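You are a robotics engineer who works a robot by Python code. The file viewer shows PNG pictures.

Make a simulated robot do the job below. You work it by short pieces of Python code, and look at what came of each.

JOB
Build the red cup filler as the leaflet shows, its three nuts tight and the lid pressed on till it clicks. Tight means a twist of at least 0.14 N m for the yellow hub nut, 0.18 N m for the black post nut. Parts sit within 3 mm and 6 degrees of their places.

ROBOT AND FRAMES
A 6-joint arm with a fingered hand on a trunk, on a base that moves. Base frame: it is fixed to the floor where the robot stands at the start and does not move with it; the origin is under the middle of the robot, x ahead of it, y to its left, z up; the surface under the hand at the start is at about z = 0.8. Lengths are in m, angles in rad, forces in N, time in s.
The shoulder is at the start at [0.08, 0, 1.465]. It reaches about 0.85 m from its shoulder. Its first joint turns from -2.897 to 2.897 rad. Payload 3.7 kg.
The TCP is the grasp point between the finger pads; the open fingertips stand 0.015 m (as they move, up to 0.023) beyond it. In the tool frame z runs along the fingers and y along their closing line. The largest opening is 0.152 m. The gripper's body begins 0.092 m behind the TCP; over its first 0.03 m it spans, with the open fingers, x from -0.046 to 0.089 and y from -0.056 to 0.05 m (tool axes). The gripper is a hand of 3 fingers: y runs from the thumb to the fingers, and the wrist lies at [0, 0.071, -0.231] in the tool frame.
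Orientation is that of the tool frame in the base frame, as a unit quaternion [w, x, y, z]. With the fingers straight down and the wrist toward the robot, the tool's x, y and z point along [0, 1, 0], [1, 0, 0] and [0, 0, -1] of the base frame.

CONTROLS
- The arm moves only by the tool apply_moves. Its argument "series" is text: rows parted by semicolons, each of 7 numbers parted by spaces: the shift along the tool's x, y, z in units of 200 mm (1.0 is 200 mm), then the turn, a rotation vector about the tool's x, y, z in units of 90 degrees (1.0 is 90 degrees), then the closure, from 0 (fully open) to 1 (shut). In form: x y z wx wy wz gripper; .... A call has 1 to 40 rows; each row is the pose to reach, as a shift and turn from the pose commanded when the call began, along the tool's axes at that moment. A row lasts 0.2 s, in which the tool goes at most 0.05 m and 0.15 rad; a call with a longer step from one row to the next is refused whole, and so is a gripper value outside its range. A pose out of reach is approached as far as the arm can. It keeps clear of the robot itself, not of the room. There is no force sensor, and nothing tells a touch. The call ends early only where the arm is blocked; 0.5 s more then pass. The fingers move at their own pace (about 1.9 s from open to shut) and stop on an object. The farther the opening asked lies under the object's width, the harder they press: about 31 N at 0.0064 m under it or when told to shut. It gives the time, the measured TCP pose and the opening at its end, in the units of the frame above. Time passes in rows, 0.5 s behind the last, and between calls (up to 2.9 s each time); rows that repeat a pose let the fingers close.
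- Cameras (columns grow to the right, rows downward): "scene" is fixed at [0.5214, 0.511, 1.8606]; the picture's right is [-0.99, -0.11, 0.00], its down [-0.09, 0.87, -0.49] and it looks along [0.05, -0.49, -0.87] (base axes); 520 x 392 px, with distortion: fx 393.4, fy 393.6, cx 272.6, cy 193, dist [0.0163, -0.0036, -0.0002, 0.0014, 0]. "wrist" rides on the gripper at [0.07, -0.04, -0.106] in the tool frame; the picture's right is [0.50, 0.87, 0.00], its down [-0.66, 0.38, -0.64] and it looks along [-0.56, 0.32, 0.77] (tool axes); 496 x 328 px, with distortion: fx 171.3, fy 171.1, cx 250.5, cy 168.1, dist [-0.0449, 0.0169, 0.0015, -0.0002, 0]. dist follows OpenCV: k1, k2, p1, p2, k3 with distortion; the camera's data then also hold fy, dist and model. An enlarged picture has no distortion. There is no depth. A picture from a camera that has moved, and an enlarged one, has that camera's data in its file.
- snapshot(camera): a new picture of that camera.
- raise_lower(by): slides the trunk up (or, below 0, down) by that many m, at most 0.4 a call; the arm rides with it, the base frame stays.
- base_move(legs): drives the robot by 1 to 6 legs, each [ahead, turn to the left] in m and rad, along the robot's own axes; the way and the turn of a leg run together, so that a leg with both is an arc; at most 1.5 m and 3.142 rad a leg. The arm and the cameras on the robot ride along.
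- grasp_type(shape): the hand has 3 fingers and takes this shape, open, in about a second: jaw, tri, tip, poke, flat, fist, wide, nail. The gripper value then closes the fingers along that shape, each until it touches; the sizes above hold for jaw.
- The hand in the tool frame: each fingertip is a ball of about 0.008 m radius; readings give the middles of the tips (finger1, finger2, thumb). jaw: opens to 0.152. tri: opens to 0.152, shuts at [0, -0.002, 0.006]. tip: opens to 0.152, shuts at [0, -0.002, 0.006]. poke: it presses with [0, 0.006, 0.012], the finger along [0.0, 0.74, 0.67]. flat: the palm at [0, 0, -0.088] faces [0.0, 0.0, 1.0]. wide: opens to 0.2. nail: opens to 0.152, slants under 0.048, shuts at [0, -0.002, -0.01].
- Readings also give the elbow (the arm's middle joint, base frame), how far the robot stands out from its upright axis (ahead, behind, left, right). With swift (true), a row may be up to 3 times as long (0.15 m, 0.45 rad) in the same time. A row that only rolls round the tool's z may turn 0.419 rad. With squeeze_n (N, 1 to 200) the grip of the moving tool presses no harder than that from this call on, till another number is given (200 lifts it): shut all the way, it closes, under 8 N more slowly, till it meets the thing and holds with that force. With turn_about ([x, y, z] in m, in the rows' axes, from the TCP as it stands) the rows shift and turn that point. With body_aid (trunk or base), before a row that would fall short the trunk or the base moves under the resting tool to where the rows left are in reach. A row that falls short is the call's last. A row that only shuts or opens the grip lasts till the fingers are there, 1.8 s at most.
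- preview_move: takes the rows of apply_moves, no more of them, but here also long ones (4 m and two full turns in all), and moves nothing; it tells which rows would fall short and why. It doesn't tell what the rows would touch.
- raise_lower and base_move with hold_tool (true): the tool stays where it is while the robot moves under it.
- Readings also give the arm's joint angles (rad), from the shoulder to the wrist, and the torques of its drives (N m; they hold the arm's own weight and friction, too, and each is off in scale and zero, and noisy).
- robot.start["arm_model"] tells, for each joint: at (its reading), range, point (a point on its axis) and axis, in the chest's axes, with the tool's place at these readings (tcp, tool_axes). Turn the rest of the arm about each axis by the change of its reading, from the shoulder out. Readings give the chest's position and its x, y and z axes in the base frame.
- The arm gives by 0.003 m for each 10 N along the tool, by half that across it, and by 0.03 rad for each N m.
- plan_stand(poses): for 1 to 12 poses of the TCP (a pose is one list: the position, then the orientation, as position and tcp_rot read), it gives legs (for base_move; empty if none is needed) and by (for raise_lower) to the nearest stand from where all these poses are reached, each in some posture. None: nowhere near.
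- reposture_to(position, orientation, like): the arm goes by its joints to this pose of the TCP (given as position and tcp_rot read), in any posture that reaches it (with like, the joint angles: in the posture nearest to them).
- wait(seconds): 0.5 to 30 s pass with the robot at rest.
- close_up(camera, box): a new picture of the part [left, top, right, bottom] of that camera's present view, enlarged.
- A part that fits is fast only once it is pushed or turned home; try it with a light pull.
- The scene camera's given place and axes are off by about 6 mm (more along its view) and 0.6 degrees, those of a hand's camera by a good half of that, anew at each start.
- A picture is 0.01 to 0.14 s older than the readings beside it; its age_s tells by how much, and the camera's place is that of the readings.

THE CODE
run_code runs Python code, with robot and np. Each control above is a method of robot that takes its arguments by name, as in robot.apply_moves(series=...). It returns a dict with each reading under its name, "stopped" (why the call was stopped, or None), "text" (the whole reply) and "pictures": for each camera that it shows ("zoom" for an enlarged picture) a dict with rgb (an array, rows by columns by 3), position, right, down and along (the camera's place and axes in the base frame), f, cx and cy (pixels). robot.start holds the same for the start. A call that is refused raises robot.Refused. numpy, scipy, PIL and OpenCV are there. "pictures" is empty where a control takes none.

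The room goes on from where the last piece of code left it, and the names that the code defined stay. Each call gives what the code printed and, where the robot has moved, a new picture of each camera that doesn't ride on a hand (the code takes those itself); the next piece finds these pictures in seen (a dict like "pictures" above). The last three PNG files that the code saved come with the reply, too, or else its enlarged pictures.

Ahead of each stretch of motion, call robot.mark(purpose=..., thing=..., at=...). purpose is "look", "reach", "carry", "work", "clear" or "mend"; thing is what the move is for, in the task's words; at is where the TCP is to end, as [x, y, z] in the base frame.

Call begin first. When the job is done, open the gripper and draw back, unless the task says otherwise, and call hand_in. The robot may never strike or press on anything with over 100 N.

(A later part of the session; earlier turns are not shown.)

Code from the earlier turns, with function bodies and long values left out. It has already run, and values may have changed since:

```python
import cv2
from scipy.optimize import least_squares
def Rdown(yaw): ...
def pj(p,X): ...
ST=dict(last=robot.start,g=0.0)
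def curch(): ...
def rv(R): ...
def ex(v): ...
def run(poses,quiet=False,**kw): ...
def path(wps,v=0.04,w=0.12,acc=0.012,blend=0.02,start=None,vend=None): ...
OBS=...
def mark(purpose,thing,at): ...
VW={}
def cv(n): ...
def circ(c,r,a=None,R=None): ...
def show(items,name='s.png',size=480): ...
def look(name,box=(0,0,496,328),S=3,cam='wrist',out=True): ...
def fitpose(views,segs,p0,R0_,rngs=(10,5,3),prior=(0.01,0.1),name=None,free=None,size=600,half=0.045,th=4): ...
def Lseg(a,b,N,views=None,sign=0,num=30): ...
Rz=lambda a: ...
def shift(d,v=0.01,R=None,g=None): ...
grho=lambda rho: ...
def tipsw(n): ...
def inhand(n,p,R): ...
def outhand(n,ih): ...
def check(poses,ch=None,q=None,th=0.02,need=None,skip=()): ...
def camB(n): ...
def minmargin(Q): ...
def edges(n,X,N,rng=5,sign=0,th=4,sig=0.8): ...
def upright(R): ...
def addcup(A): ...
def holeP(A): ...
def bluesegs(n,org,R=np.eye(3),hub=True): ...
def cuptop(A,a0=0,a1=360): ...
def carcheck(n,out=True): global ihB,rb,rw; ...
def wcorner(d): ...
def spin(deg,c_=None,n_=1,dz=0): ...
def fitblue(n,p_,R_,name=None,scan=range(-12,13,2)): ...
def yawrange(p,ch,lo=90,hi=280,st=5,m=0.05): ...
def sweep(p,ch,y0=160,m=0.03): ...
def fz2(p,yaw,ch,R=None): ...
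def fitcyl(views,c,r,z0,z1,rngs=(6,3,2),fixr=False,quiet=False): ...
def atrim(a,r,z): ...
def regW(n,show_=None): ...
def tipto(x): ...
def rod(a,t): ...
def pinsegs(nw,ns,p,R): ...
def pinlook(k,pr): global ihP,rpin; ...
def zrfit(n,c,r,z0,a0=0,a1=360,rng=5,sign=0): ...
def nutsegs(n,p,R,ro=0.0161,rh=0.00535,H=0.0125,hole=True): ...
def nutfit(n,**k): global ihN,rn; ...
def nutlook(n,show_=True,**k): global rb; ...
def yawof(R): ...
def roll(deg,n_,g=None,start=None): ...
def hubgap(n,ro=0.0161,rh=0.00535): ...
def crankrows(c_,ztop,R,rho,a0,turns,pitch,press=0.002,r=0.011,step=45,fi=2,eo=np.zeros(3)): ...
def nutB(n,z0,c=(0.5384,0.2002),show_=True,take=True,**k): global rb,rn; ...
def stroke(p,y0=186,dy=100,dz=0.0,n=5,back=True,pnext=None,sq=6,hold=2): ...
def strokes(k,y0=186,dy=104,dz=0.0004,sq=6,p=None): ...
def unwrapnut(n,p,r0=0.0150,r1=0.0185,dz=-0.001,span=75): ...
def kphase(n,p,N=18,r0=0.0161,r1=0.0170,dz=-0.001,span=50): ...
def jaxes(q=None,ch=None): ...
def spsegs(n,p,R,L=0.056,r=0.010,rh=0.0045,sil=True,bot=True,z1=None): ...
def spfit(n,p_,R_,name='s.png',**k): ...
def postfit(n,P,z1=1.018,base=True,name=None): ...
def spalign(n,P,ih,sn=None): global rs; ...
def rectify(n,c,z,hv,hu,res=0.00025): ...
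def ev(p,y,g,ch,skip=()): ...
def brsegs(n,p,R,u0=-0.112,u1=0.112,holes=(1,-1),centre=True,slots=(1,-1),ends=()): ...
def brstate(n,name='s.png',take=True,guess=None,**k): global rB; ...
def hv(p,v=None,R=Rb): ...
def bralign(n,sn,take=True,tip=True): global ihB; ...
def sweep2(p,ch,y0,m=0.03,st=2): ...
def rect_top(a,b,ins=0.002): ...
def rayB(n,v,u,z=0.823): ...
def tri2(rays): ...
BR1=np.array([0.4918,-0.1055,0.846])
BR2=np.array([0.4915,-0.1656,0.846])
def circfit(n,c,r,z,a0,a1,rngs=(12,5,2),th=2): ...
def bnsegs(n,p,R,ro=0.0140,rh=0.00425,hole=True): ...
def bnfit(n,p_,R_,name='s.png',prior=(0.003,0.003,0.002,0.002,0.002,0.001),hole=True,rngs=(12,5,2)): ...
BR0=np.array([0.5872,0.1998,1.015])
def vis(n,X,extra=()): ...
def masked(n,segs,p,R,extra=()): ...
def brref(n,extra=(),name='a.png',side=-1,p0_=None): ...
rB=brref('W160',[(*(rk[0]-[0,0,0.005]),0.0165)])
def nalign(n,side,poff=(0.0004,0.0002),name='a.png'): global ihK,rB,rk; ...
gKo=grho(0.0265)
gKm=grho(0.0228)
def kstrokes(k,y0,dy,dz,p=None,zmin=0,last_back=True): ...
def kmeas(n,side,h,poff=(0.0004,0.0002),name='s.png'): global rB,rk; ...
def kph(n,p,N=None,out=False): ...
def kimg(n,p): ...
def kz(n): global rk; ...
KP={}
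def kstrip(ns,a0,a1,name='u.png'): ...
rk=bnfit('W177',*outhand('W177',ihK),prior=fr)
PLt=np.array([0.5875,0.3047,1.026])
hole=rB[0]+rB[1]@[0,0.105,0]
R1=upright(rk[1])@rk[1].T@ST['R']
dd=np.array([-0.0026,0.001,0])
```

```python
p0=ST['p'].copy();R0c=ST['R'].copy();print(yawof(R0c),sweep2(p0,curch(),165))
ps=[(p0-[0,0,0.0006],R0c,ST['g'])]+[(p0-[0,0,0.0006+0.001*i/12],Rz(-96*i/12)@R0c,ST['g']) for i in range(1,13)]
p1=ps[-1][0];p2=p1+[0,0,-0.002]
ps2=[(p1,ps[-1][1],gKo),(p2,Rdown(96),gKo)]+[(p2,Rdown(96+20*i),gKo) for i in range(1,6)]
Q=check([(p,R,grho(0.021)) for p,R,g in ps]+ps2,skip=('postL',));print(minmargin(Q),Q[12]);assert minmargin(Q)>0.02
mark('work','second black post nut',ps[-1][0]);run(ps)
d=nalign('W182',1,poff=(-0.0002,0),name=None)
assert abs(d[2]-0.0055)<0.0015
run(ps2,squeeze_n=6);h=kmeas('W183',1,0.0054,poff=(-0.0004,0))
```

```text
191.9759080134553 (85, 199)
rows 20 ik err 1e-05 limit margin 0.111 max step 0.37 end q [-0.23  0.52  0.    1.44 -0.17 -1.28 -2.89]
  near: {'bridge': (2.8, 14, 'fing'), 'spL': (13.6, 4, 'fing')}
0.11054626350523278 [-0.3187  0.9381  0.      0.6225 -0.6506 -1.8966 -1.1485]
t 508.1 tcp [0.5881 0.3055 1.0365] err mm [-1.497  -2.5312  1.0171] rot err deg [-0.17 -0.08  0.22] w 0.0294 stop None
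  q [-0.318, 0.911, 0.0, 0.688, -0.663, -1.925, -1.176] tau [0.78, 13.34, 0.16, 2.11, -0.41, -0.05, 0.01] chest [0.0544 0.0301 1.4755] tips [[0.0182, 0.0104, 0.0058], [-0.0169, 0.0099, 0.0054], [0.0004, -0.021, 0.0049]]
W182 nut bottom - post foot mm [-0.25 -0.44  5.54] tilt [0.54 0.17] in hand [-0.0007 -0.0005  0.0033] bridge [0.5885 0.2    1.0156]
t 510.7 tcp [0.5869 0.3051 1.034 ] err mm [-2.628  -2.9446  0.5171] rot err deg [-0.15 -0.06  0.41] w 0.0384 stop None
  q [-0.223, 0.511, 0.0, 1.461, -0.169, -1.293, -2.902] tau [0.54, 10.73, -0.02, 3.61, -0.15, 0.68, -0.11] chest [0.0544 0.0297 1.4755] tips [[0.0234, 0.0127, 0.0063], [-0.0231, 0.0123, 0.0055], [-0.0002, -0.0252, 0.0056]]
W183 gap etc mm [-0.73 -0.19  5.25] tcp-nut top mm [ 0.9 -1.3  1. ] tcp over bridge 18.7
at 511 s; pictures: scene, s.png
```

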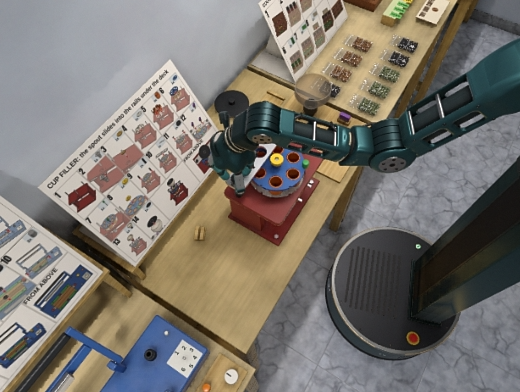

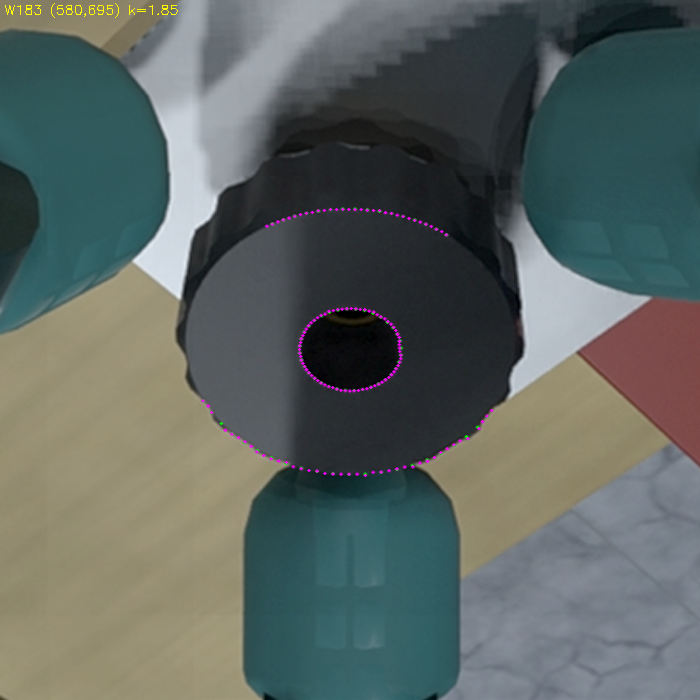

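```python
zmin=ST['p'][2]-0.0037;pk=ST['p']+[-0.0005,0.0007,-0.0004]
for b in range(4):
    ps=kstrokes(3,197,110,0.00032,p=pk,zmin=zmin);pk=ps[-1][0]
    Q=check(ps,skip=('postL','bridge','spL'));assert minmargin(Q)>0.025
    mark('work','second black post nut',pk);r=run(ps,quiet=True)
    if r['stopped']: break
    h0=h;h=kmeas('W184',1,h-0.0011,poff=(-0.001,-0.0002))
    if h0-h<0.0006: print('little descent');break
```

```text
rows 39 ik err 0.0 limit margin 0.094 max step 0.43 end q [-0.23  0.52  0.    1.44 -0.16 -1.28 -2.91]
  near: {}
W184 gap etc mm [-0.09 -0.03  4.24] tcp-nut top mm [0.4 0.2 1.5] tcp over bridge 18.3
rows 39 ik err 0.0 limit margin 0.096 max step 0.43 end q [-0.23  0.52  0.    1.44 -0.16 -1.27 -2.91]
  near: {}
W184 gap etc mm [-0.06 -0.06  3.23] tcp-nut top mm [ 0.9 -0.1  1.3] tcp over bridge 17.1
rows 39 ik err 0.0 limit margin 0.096 max step 0.43 end q [-0.23  0.52  0.    1.43 -0.16 -1.27 -2.91]
  near: {}
W184 gap etc mm [-0.09 -0.03  1.98] tcp-nut top mm [0.2 0.2 1.3] tcp over bridge 15.7
rows 39 ik err 1e-05 limit margin 0.097 max step 0.43 end q [-0.23  0.52  0.    1.43 -0.16 -1.27 -2.9 ]
  near: {}
W184 gap etc mm [-0.05 -0.04  0.95] tcp-nut top mm [0.6 0.  2.4] tcp over bridge 15.9
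at 558 s; pictures: scene, s.png
```

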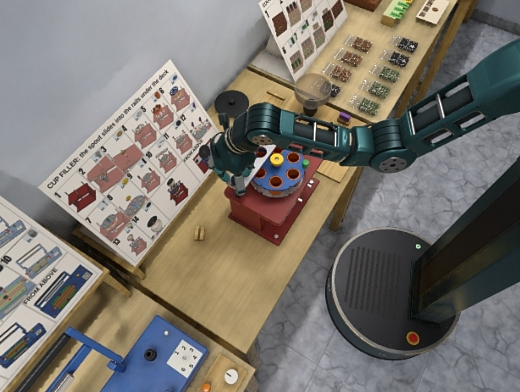

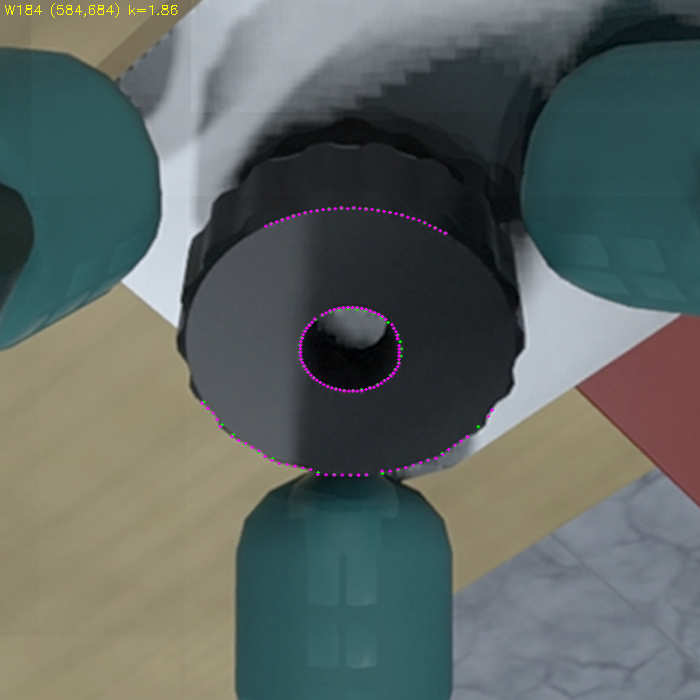

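```python
pk=ST['p']+[-0.0003,0,-0.0006]
run(kstrokes(1,197,110,0,p=pk),quiet=True);h=kmeas('W185',1,h-0.0004,poff=(-0.001,-0.0002),name=None)
run([(pk,Rdown(197),gKm),(pk,Rdown(197),0.95),(pk,Rdown(197),0.95)]+[(pk,Rdown(197-80*i/8),0.95) for i in range(1,9)],squeeze_n=15);KP['W186']=kz('W186')
run(roll(-13,3));KP['W187']=kz('W187')
kstrip(['W186','W187'],175,295)
```

```text
W185 gap etc mm [0.04 0.03 0.78] tcp-nut top mm [-0.2  0.7  1.6] tcp over bridge 14.9
t 565.9 tcp [0.5883 0.3078 1.0308] err mm [-0.4062 -1.0028  1.6171] rot err deg [-0.31 -0.41  0.59] w 0.0308 stop None
  q [-0.326, 0.771, 0.0, 0.955, -0.716, -1.787, -1.55] tau [-0.35, 11.19, 0.1, 2.52, -0.47, -1.07, -0.15] chest [0.0554 0.0308 1.4759] tips [[0.0176, 0.0092, 0.004], [-0.0158, 0.0086, 0.0036], [0.0, -0.0207, 0.0048]]
t 567.0 tcp [0.5861 0.3056 1.0308] err mm [-2.6178 -3.1286  1.6171] rot err deg [0.11 0.04 0.74] w 0.0301 stop None
  q [-0.316, 0.845, 0.0, 0.808, -0.675, -1.869, -1.333] tau [-0.49, 12.51, 0.18, 3.12, -0.69, -0.21, 0.12] chest [0.0552 0.031  1.4762] tips [[0.0151, 0.0093, 0.0045], [-0.0167, 0.0105, 0.0057], [0.0, -0.0207, 0.0048]]
at 567 s; pictures: scene, u.png
```

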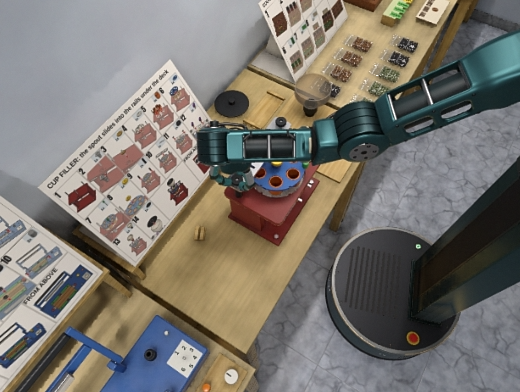

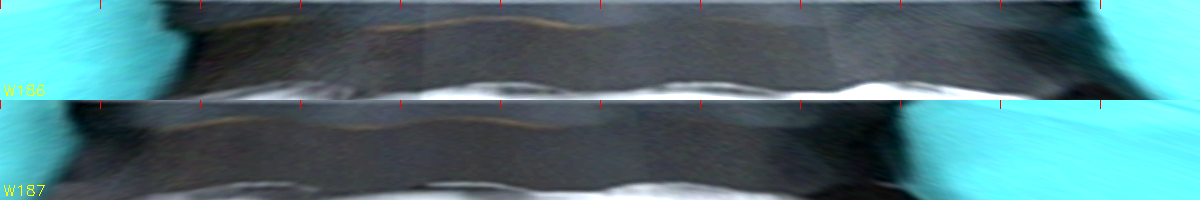

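```python
run([(ST['p'],ST['R'],1.0)]+roll(-15,4,g=1.0),squeeze_n=20);KP['W188']=kz('W188')
kstrip(['W187','W188'],160,280)
look('S188',(212,155,262,205),S=6,cam='scene',out=False);look('W188f',S=3);show([('S188',PLt,0.045)],'s.png',size=600)
```

```text
t 568.5 tcp [0.5863 0.3062 1.0306] err mm [-2.4228 -2.5976  1.4171] rot err deg [ 0.14 -0.09  1.02] w 0.0305 stop None
  q [-0.3, 0.955, 0.0, 0.574, -0.59, -1.913, -1.052] tau [1.91, 13.44, 0.46, 2.75, -0.66, -0.31, 0.12] chest [0.0546 0.0313 1.4762] tips [[0.0151, 0.0093, 0.0045], [-0.017, 0.0101, 0.0042], [0.0, -0.0207, 0.0048]]
at 568 s; pictures: scene, u.png, W188f.png, s.png
```

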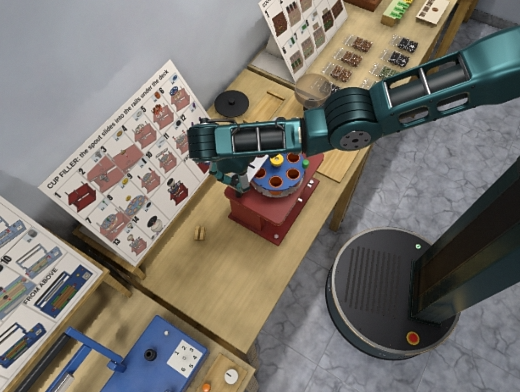

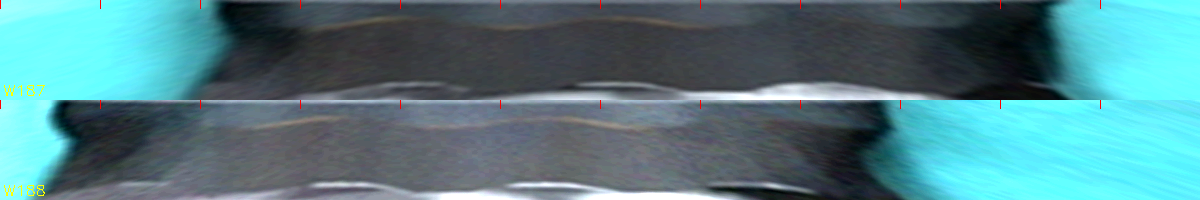

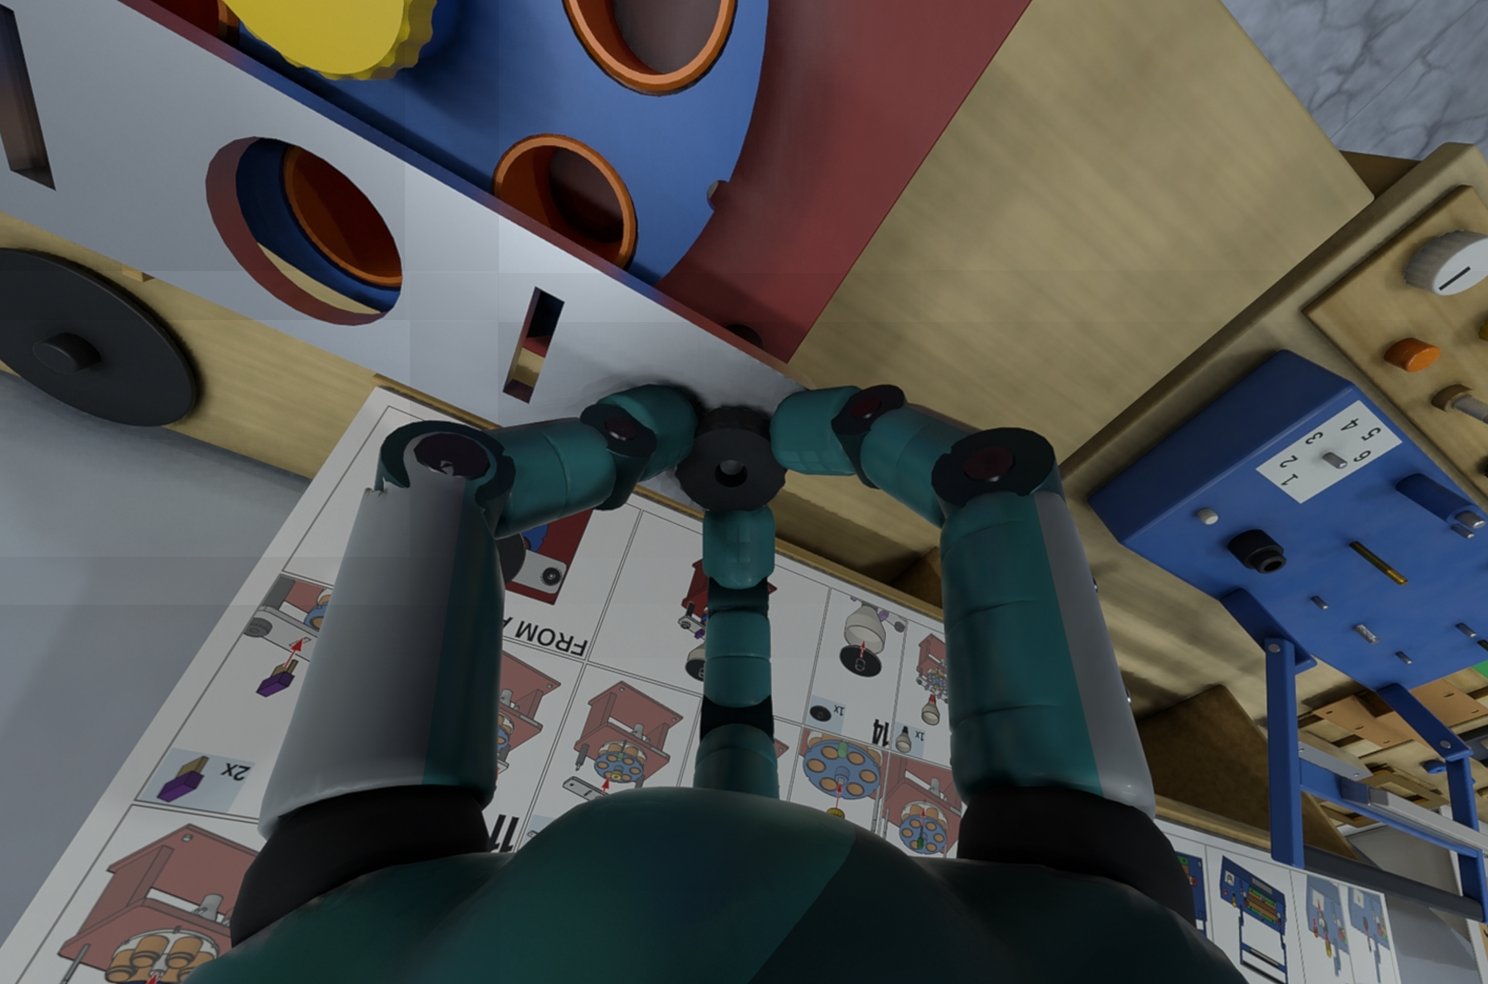

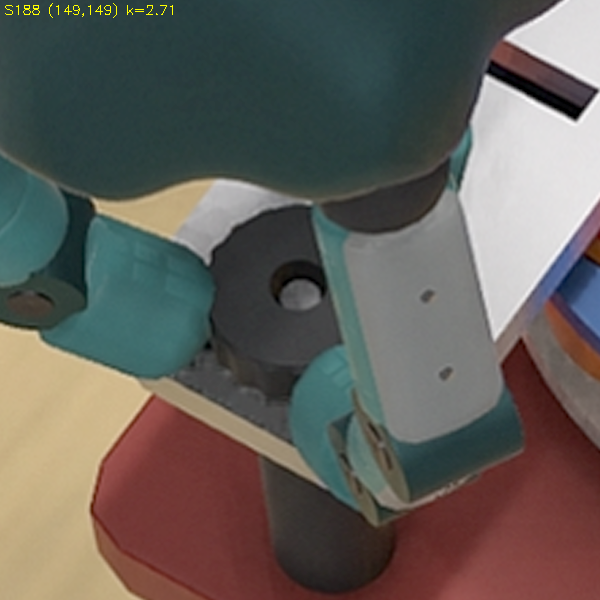

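```python
def boxwire(c,a,b,z0,z1,R=np.eye(3),n=14):
    P=[]
    for z in (z0,z1):
        for s in (1,-1):
            P+=[[x,s*b,z] for x in np.linspace(-a,a,n)]+[[s*a,y,z] for y in np.linspace(-b,b,n//2)]
    for s in (1,-1):
        for t in (1,-1): P+=[[s*a,t*b,z] for z in np.linspace(z0,z1,n//2)]
    return c+np.array(P)@R.T
its=[]
for n in ('W175b','W132','S78'):
    its.append((n,BR1-[0,0,0.012],0.03,[boxwire(BR1,0.0175,0.007,0,-0.014),boxwire(BR1,0.015,0.003,-0.014,-0.023)]))
for n in ('W175b','W176','S78'):
    its.append((n,BR2-[0,0,0.012],0.03,[boxwire(BR2,0.0175,0.007,0,-0.014),boxwire(BR2,0.015,0.003,-0.014,-0.023)]))
show(its,'s.png',size=600)
show([('W188f',(195,775),50),('W188f',(280,670),50),('S131',(925,272),30),('S131',(940,385),60)],'a.png',size=450)
```

```text
at 568 s; pictures: s.png, a.png
```

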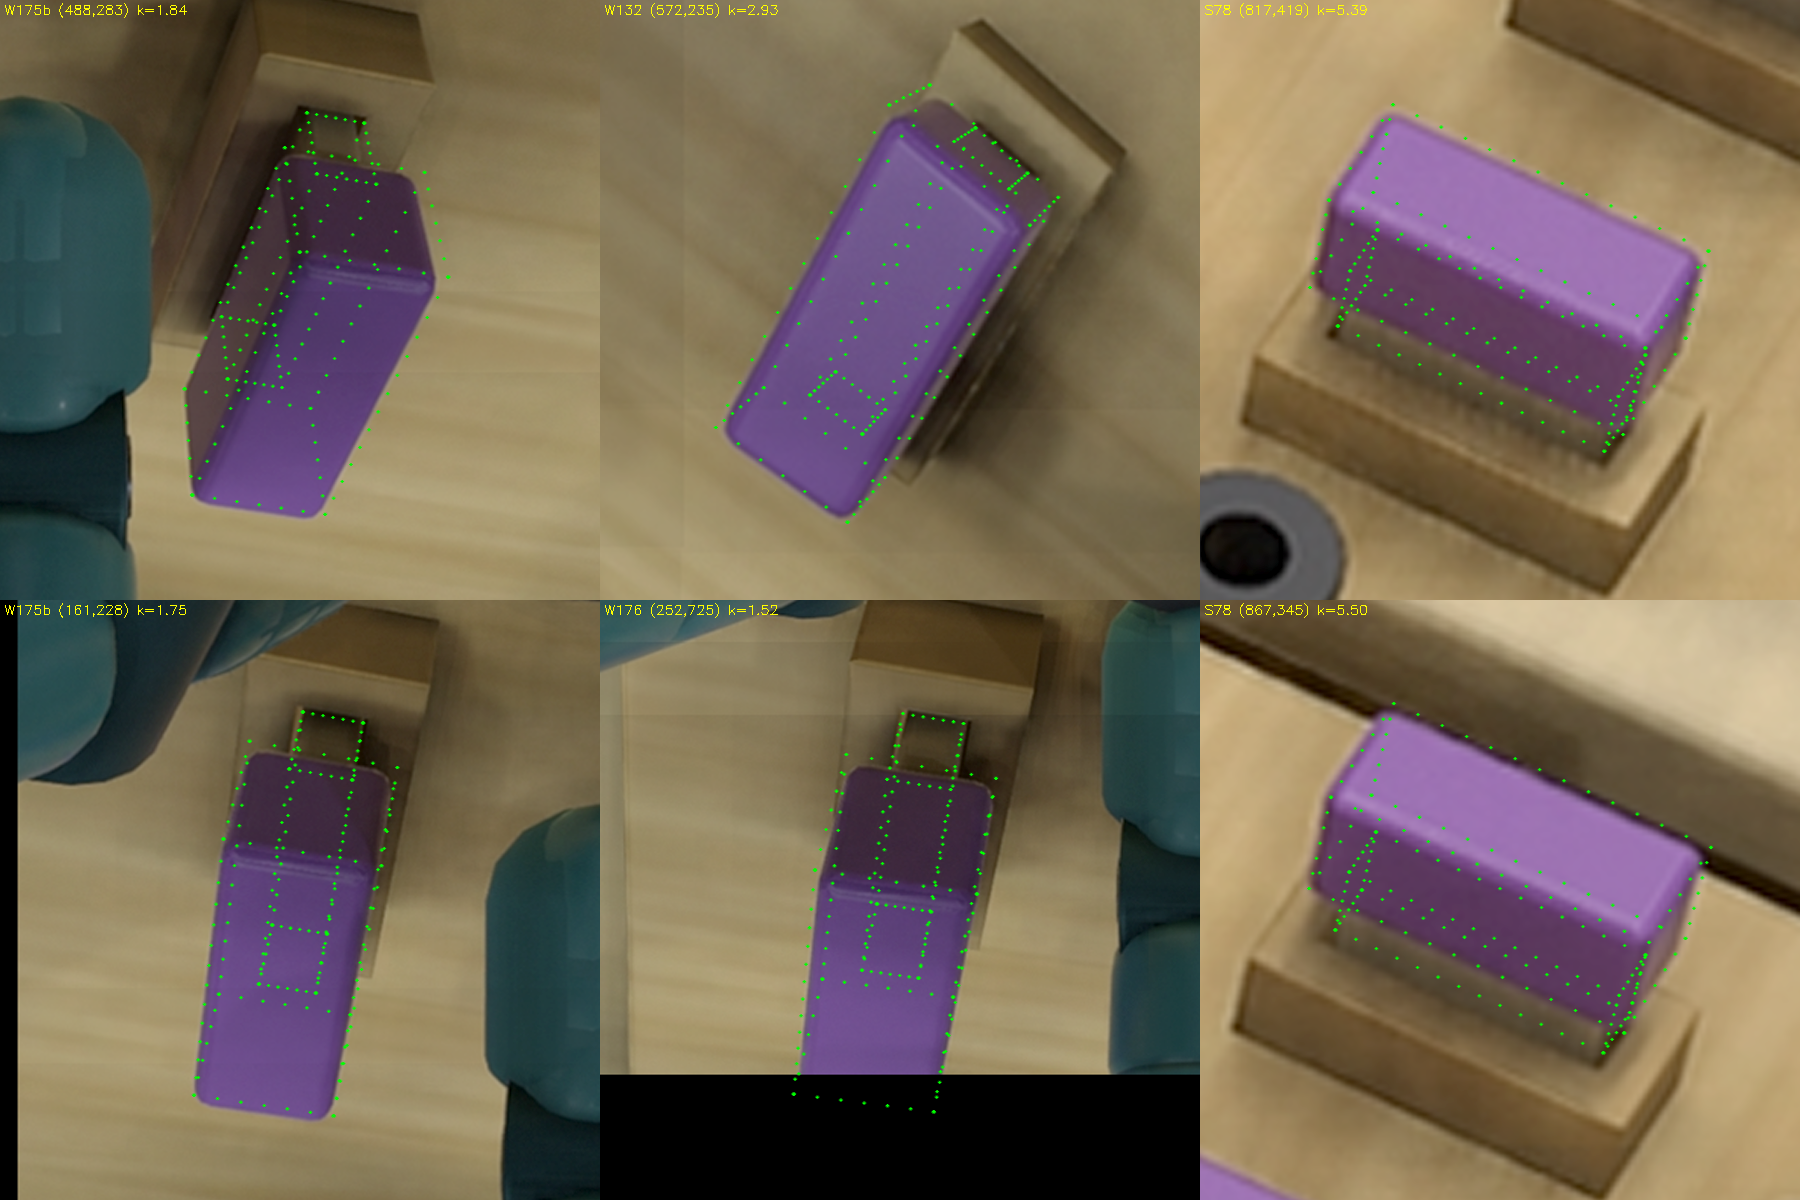

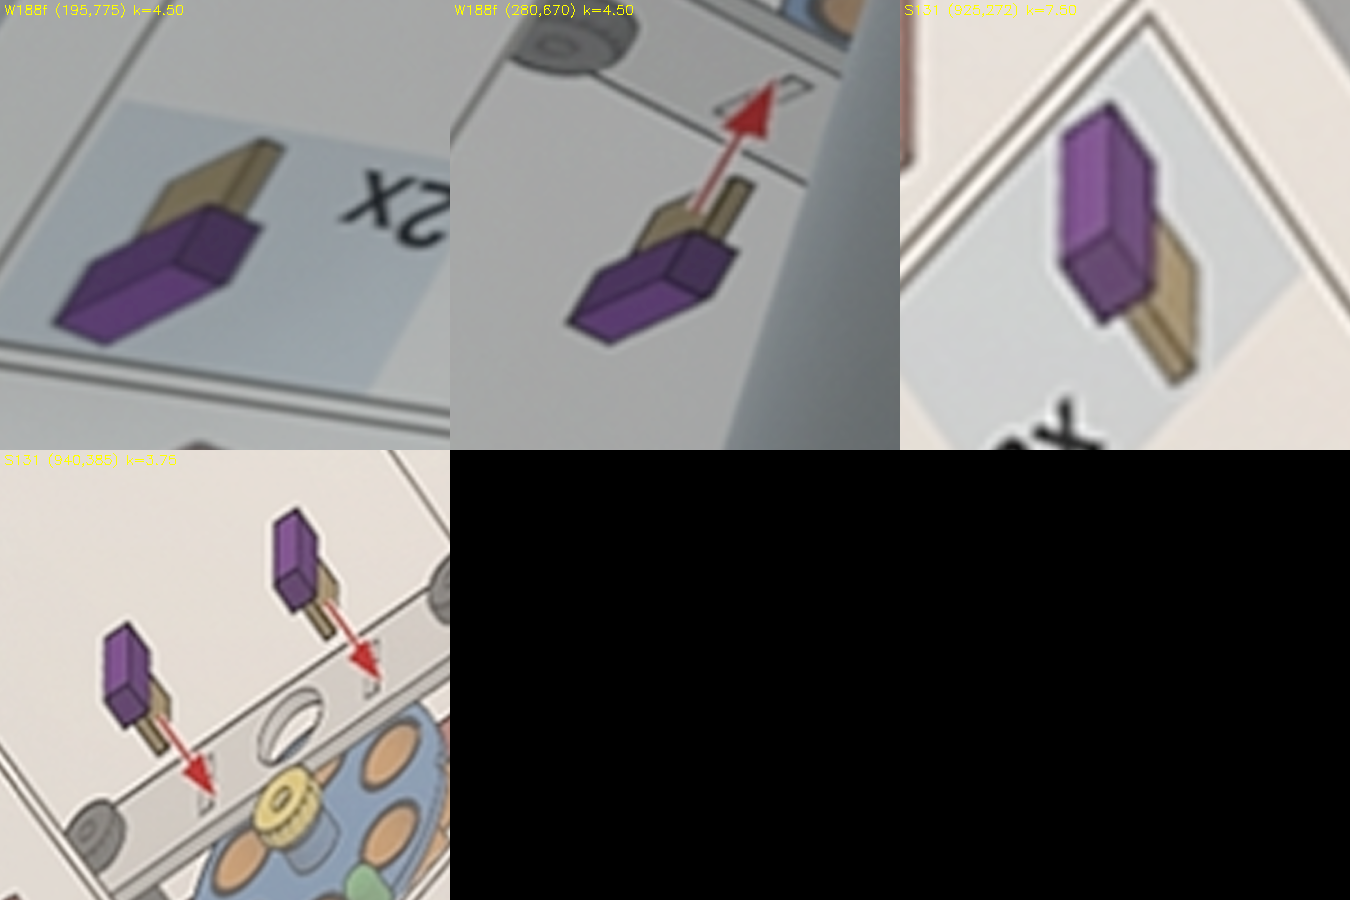

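```python
OBS.pop('nB',None);OBS['nL']=('c',PLt[:2].copy(),0.015,1.015,1.028)
gP=grho(0.0225);GO=np.array([-0.009,0,0.001])
for nm,p in (('b1',BR1+GO),('b2',BR2+GO),('sL',BR0+[0,0.048,0.014]+GO),('sL+',BR0+[0,0.048,0.045]+GO),('sR',BR0+[0,-0.048,0.014]+GO),('sR+',BR0+[0,-0.048,0.045]+GO)):
    print(nm,ev(p,120,gP,curch(),skip=('bridge',)+({'b1':('br1','hold1'),'b2':('br2','hold2')}.get(nm,()))))
off=np.array([0.0012,0.002,-0.0005])
p0=ST['p'].copy();ps0=[(p0,ST['R'],gKo)]
ps=path([(p0+[-0.002,-0.001,0.022],Rdown(96),gKo,0.02),(np.array([0.54,0.20,1.062]),Rdown(126),gP),(np.array([0.49,-0.02,1.03]),Rdown(122),gP),(BR1+GO+off+[0,0.005,0.12],Rdown(120),gP),(BR1+GO+off+[0,0,0.028],Rdown(120),gP,0.025)],v=0.045,blend=0.02,start=ps0[-1])
Q=check(ps,need=0.001);print(minmargin(Q),len(ps));assert minmargin(Q)>0.02
mark('clear','second black post nut',p0+[0,0,0.025]);run(ps0,quiet=True,squeeze_n=8)
mark('reach','purple brush',BR1+GO);run(ps)
look('W189',(170,70,330,210),S=6)
```

```text
b1 (np.float64(0.8), np.float64(1.34), 17, 'br2', 'fing')
b2 (np.float64(0.64), np.float64(1.24), 10, 'br1', 'fing')
sL (np.float64(0.19), np.float64(1.27), 4, 'nL', 'fing')
sL+ (np.float64(0.11), np.float64(1.35), 24, 'nL', 'fing')
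sR (np.float64(0.22), np.float64(1.51), 9, 'nR', 'fing')
sR+ (np.float64(0.15), np.float64(1.58), 24, 'nR', 'fing')
rows 20 ik err 2e-05 limit margin 0.001 max step 0.21 end q [ 0.61  0.11  0.    1.46 -0.52 -1.08 -2.26]
  near: {'postL': (10.0, 0, 'fing'), 'bridge': (3.2, 0, 'fing'), 'ynut': (19.1, 8, 'fing'), 'br1': (15.8, 19, 'fing'), 'spL': (14.5, 0, 'fing'), 'nL': (-0.5, 0, 'fing')}
Traceback (most recent call last):
  File "code327", line 8, in <module>
    Q=check(ps,need=0.001);print(minmargin(Q),len(ps));assert minmargin(Q)>0.02
  File "code82", line 28, in check
    assert min(v[0] for v in res.values())>need,'too near'
           ^^^^^^^^^^^^^^^^^^^^^^^^^^^^^^^^^^^^
AssertionError: too near
at 568 s; pictures: none, as the robot has not moved
```

```python
ST['p']=ST['p']+np.array([-0.0018,-0.0028,0.0008]);off=np.array([-0.0005,0.0,0])
p0=ST['p'].copy();ps0=[(p0,ST['R'],gKo)]
ps=path([(p0+[0,0,0.020],Rdown(102),gKo,0.02),(np.array([0.555,0.22,1.06]),Rdown(134),gP),(np.array([0.49,-0.02,1.03]),Rdown(126),gP),(BR1+GO+off+[0,0.005,0.12],Rdown(120),gP),(BR1+GO+off+[0,0,0.028],Rdown(120),gP,0.025)],v=0.045,blend=0.015,start=ps0[-1])
Q=check(ps,need=0.0005);print(minmargin(Q),len(ps));assert minmargin(Q)>0.02
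mark('clear','second black post nut',p0+[0,0,0.025]);run(ps0,quiet=True,squeeze_n=8)
mark('reach','purple brush',BR1+GO);run(ps)
look('W189',(170,70,330,210),S=6)
```

```text
rows 23 ik err 2e-05 limit margin 0.059 max step 0.16 end q [ 0.62  0.1   0.    1.47 -0.51 -1.08 -2.27]
  near: {'postL': (11.9, 6, 'fing'), 'bridge': (1.6, 0, 'fing'), 'ynut': (17.9, 10, 'fing'), 'br1': (17.3, 22, 'fing'), 'spL': (14.8, 0, 'fing'), 'nL': (2.0, 0, 'fing')}
0.0587402697698578 23
t 574.7 tcp [ 0.4832 -0.1066  0.8759] err mm [ 0.8798 -1.0694  0.9   ] rot err deg [0.15 0.21 0.34] w 0.0268 stop None
  q [0.621, 0.108, 0.0, 1.473, -0.506, -1.086, -2.283] tau [-0.8, 6.4, 0.6, 3.65, -0.5, 0.38, -0.04] chest [0.0552 0.0309 1.4762] tips [[0.0198, 0.0109, 0.007], [-0.0208, 0.0111, 0.0055], [0.0005, -0.0232, 0.0079]]
at 575 s; pictures: scene, W189.png
```

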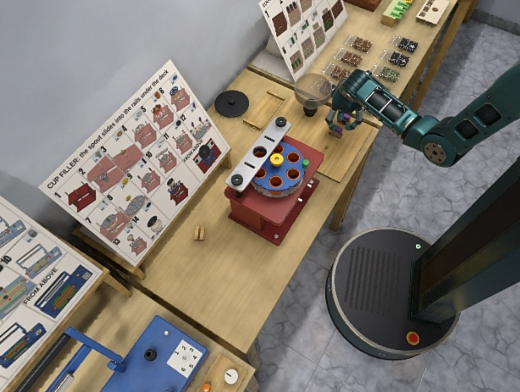

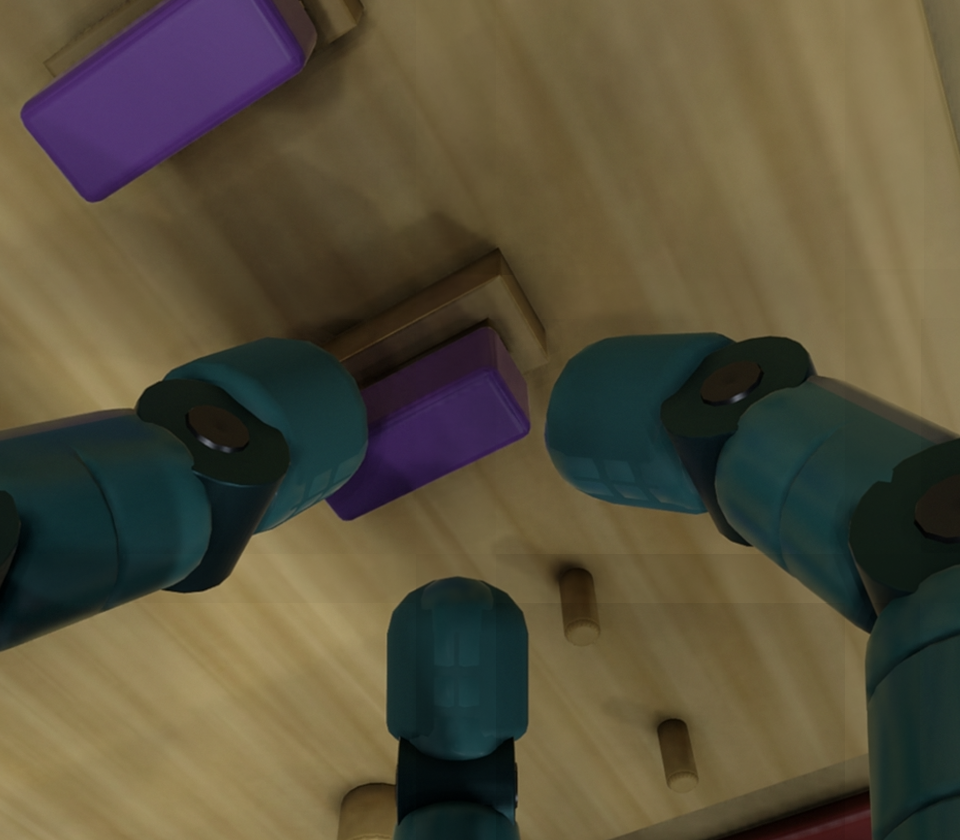

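```python
def rbox(n,p,R,half,cen,r,only=None,num=24,ins=0.0006):
    c=R.T@(camB(n)-p)-cen;h=np.array(half)-r;out=[]
    for ax in range(3):
        i,j=[k for k in range(3) if k!=ax]
        for si in (1,-1):
            for sj in (1,-1):
                vi=si*c[i]>h[i]+r;vj=sj*c[j]>h[j]+r
                if vi==vj or (only and not only(ax,{i:si,j:sj})): continue
                q=np.zeros(3);q[i]=si*h[i];q[j]=sj*h[j];e=np.eye(3)[ax]
                N=np.cross(e,q-c);N/=np.linalg.norm(N);N*=np.sign(N[i]*si+N[j]*sj)
                out.append(Lseg(cen+q+r*N-e*(h[ax]-ins),cen+q+r*N+e*(h[ax]-ins),N,views=[n],num=max(8,int(h[ax]*2/0.0008))))
    return out
HD=dict(half=(0.018,0.007,0.007),cen=np.array([0,0,-0.007]),r=0.0013)
def brushfit(n,p_,R_,blade=False,name='s.png',prior=(0.003,0.003,0.002,0.01,0.01,0.05),rngs=(14,6,3,2),BL=0.021,mask=True):
    sg=rbox(n,p_,R_,**HD)
    if blade:
        sg+=rbox(n,p_,R_,(0.015,0.003,0.0035),np.array([0,0,-0.014-BL+0.0035]),0.0002,only=lambda ax,s:s.get(2,0)!=1)
    if mask and VW[n]['cam']=='wrist': sg=masked2(n,sg,p_,R_)
    return fitpose([n],sg,p_,R_,rngs=rngs,prior=prior,th=2.5,name=name,half=0.035,size=800)
def tealmask(n):
    if 'teal' not in VW[n]:
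        im=cv2.GaussianBlur(VW[n]['rgb'],(0,0),1.5).astype(float);m=(im[...,1]>1.35*im[...,0]+4)&(im[...,1]>0.72*im[...,2])
        VW[n]['teal']=cv2.dilate(cv2.morphologyEx(m.astype(np.uint8),cv2.MORPH_OPEN,np.ones((5,5))),np.ones((21,21)))>0
    return VW[n]['teal']
def masked2(n,segs,p,R):
    out=[];M=tealmask(n)
    for sg in segs:
        U=np.round(pj(cv(n),p+sg[0]@R.T)).astype(int);U=np.clip(U,0,[M.shape[1]-1,M.shape[0]-1]);idx=np.where(~M[U[:,1],U[:,0]])[0]
        for g_ in np.split(idx,np.where(np.diff(idx)>1)[0]+1):
            if len(g_)>=3: out.append((sg[0][g_],sg[1][g_])+tuple(sg[2:]))
    return out
rU=brushfit('W189',BR1,np.eye(3));rU=brushfit('W189',*rU,rngs=(4,2));tp,tR=tipsw('W189');print('tcp in part',rU[1].T@(tp-rU[0]),yawof(rU[1].T@tR))
```

```text
fit [ 0.4918 -0.105   0.8465] rot deg [-2.78 -0.08 -0.01] med res 0.14 n 84
fit [ 0.4918 -0.105   0.8465] rot deg [-2.86 -0.2  -0.08] med res 0.13 n 85
tcp in part [-0.0092 -0.0035  0.0289] 120.42981062358164
at 575 s; pictures: s.png
```

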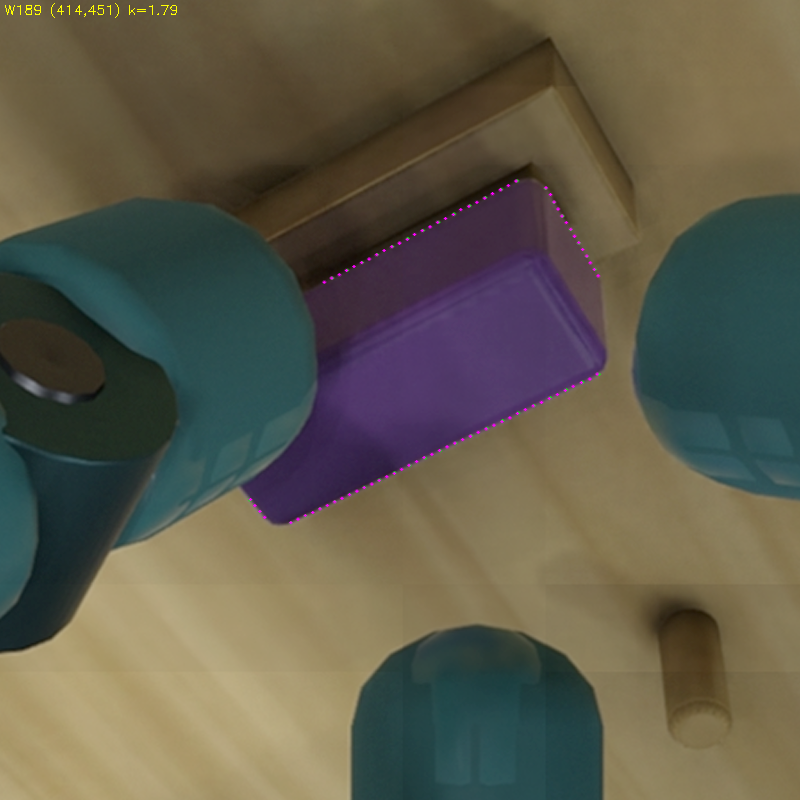

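```python
def jointfit(views,p0_,x0=(0.018,0.007,0.007)):
    dims=np.array(x0,float);T={n:np.zeros(3) for n in views};w=np.zeros(3)
    def segs(n,dims,t,w): return rbox(n,p0_+t,ex(w),dims,np.array([0,0,-dims[2]]),0.0013)
    for rng in (8,4,2):
        obs=[]
        for n in views:
            p_=p0_+T[n];R_=ex(w)
            for k,sg in enumerate(segs(n,dims,T[n],w)):
                e=edges(n,p_+sg[0]@R_.T,sg[1]@R_.T,rng=rng,th=2.5)
                if VW[n]['cam']=='wrist' and len(e): e=e[~tealmask(n)[e[:,1].astype(int),e[:,0].astype(int)]]
                if len(e)>2: obs.append((n,k,e))
        def f(x):
            d=x[:3];w_=x[3:6];r=[];S={}
            for i,n in enumerate(views): S[n]=(segs(n,d,x[6+3*i:9+3*i],w_),p0_+x[6+3*i:9+3*i])
            for n,k,e in obs:
                U=pj(cv(n),S[n][1]+S[n][0][k][0][[0,-1]]@ex(w_).T);t=(U[1]-U[0])/np.linalg.norm(U[1]-U[0]);dd=e-U[0];r.append(dd[:,0]*t[1]-dd[:,1]*t[0])
            return np.concatenate(r+[x[6:]/0.0004,w_/0.02])
        s=least_squares(f,np.r_[dims,w,np.concatenate([T[n] for n in views])],x_scale=1e-3,loss='cauchy');dims=s.x[:3];w=s.x[3:6]
        for i,n in enumerate(views): T[n]=s.x[6+3*i:9+3*i]
    print('dims mm',(dims*2000).round(2),'rot',np.degrees(w).round(2),{n:(T[n]*1000).round(2) for n in views},np.median(np.abs(s.fun)).round(2));return dims
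d1=jointfit(['W175b','W132','S78','W189'],BR1+[0,0,0.0003]);d2=jointfit(['W175b','S78','W189'],BR2+[0,0,0.0003])
```

```text
dims mm [35.43 13.65 15.72] rot [ 0.53 -0.03 -0.06] {'W175b': array([ 0.99, -0.26,  0.29]), 'W132': array([0.5 , 0.16, 0.13]), 'S78': array([ 0.12, -0.05,  0.06]), 'W189': array([0.23, 0.47, 0.08])} 0.2
dims mm [35.53 13.73 15.29] rot [-0.6   0.4  -0.14] {'W175b': array([ 0.22, -0.13,  1.16]), 'S78': array([ 0.48,  0.42, -0.15]), 'W189': array([0.43, 0.74, 0.42])} 0.18
at 575 s; pictures: none, as the robot has not moved
```

```python
for r_ in (0.0013,0.0016,0.002):
    HD=dict(half=(0.018,0.007,0.008),cen=np.array([0,0,-0.008]),r=r_);brushfit('W189',BR1,np.eye(3),name=None);brushfit('W175b',BR1,np.eye(3),name=None)
HD=dict(half=(0.018,0.007,0.008),cen=np.array([0,0,-0.008]),r=0.0018)
rU=brushfit('W189',BR1,np.eye(3),prior=(0.003,0.003,0.002,0.002,0.002,0.05));tp,tR=tipsw('W189')
GO=np.array([-0.009,0,0.0005]);d=rU[0]+GO-tp;print(d,yawof(rU[1].T@tR))
run(path([shift([d[0],d[1],-0.010],0.012),shift(d,0.008)],blend=0.004))
look('W190',(170,80,330,220),S=6,out=False);rU=brushfit('W190',*rU,prior=(0.003,0.003,0.002,0.002,0.002,0.05));tp,tR=tipsw('W190');print('tcp in part',rU[1].T@(tp-rU[0]),yawof(rU[1].T@tR))
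```

```text
fit [ 0.493  -0.1039  0.8439] rot deg [1.48 0.3  0.15] med res 0.15 n 101
fit [ 0.4958 -0.1044  0.8437] rot deg [ 0.21 -0.5  -0.15] med res 0.16 n 142
fit [ 0.4929 -0.1038  0.8441] rot deg [0.04 0.32 0.18] med res 0.18 n 96
fit [ 0.4946 -0.1049  0.8449] rot deg [ 0.11 -0.24 -0.05] med res 0.17 n 138
fit [ 0.4923 -0.1048  0.8462] rot deg [-0.05  0.21  0.08] med res 0.15 n 94
fit [ 0.4932 -0.1055  0.8464] rot deg [-0.09  0.07  0.07] med res 0.16 n 134
fit [ 0.4925 -0.1042  0.8451] rot deg [0.   0.01 0.04] med res 0.18 n 94
[ 0.001   0.0027 -0.0299] 120.28149412552942
t 575.9 tcp [ 0.4846 -0.103   0.8454] err mm [ 1.312  -0.2723  0.2823] rot err deg [0.1  0.05 0.34] w 0.0268 stop None
  q [0.611, 0.126, 0.0, 1.333, -0.548, -0.984, -2.201] tau [0.09, 5.73, 0.09, 3.38, -0.45, 0.46, -0.08] chest [0.0554 0.0308 1.4762] tips [[0.0198, 0.0109, 0.007], [-0.0208, 0.0111, 0.0055], [0.0005, -0.0232, 0.0079]]
fit [ 0.4931 -0.1048  0.8459] rot deg [-0.05  0.06  0.14] med res 0.28 n 99
tcp in part [-0.0089  0.0006 -0.0003] 120.18993449069221
at 576 s; pictures: scene, s.png
```

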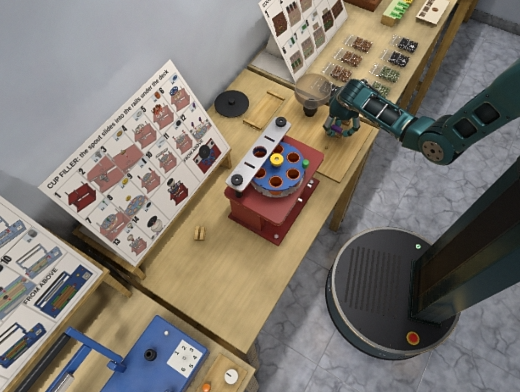

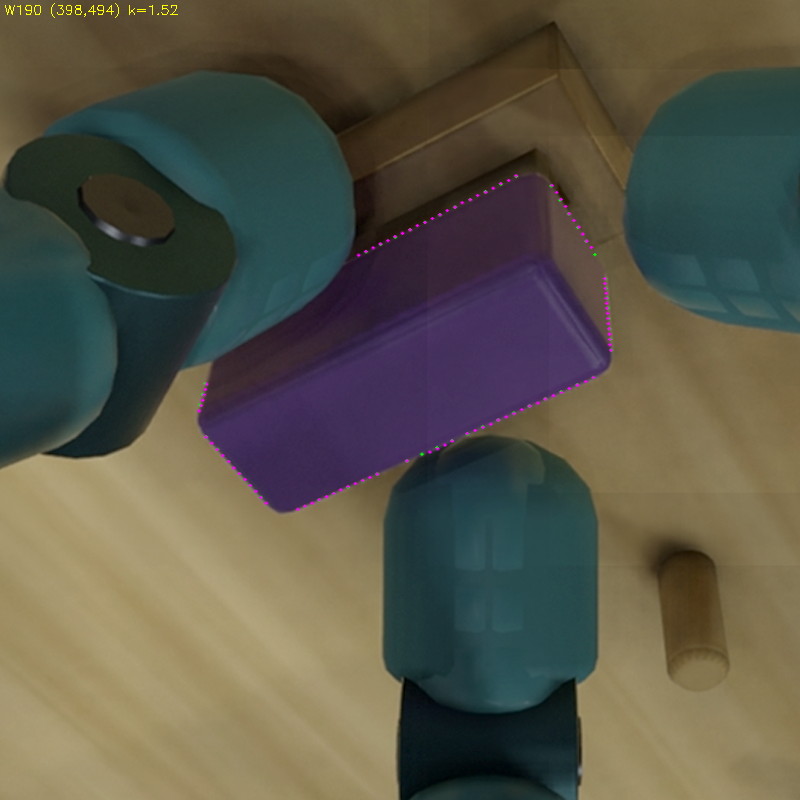

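```python
HD=dict(half=(0.018,0.007,0.008),cen=np.array([0,0,-0.008]),r=0.002)
fu=(0.002,0.002,0.002,0.05,0.05,0.05)
run([(ST['p'],ST['R'],grho(0.0175)),(ST['p'],ST['R'],0.98),(ST['p'],ST['R'],0.98),(ST['p'],ST['R'],0.98)],squeeze_n=8)
look('W191',(170,80,330,220),S=6,out=False);rU=brushfit('W191',*rU,prior=fu,name='a.png');ihU=inhand('W191',*rU)
tp,tR=tipsw('W191');print('tcp in part',rU[1].T@(tp-rU[0]),yawof(rU[1].T@tR))
assert np.degrees(np.linalg.norm(rv(rU[1])))<5
mark('carry','purple brush',BR0+[0,0.048,0.016]+GO)
run(path([shift([0,0,0.025])],v=0.007))
look('W192',(170,80,330,220),S=6,out=False);rU=brushfit('W192',*outhand('W192',ihU),prior=fu);ihU=inhand('W192',*rU)
tp,tR=tipsw('W192');print('tcp in part',rU[1].T@(tp-rU[0]),yawof(rU[1].T@tR))
```

```text
t 577.8 tcp [ 0.4841 -0.1031  0.8455] err mm [ 0.7742 -0.3009  0.3823] rot err deg [0.1  0.05 0.34] w 0.0201 stop None
  q [0.611, 0.124, 0.0, 1.335, -0.548, -0.984, -2.203] tau [-0.03, 6.68, 0.12, 3.19, -0.37, 0.37, 0.03] chest [0.0551 0.0308 1.4762] tips [[0.0126, 0.0069, 0.0036], [-0.0144, 0.0078, 0.0053], [0.0, -0.0146, 0.0046]]
fit [ 0.4949 -0.1035  0.8474] rot deg [-1.4   3.74  0.78] med res 0.07 n 58
tcp in part [-0.011  -0.0005 -0.0024] 119.55073463944996
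t 579.1 tcp [ 0.4833 -0.1029  0.8703] err mm [ 0.0197 -0.0992  0.1823] rot err deg [0.1  0.05 0.34] w 0.0181 stop None
  q [0.609, 0.106, 0.0, 1.452, -0.518, -1.072, -2.26] tau [0.28, 6.69, 0.22, 3.04, -0.39, 0.38, -0.01] chest [0.0552 0.0309 1.4762] tips [[0.0117, 0.0068, 0.0048], [-0.0129, 0.0081, 0.0048], [0.0, -0.0146, 0.0046]]
fit [ 0.4946 -0.1025  0.8712] rot deg [-0.69  3.82  0.81] med res 0.1 n 30
tcp in part [-0.0112 -0.0005 -0.0019] 119.54522467253746
at 579 s; pictures: scene, a.png, s.png
```

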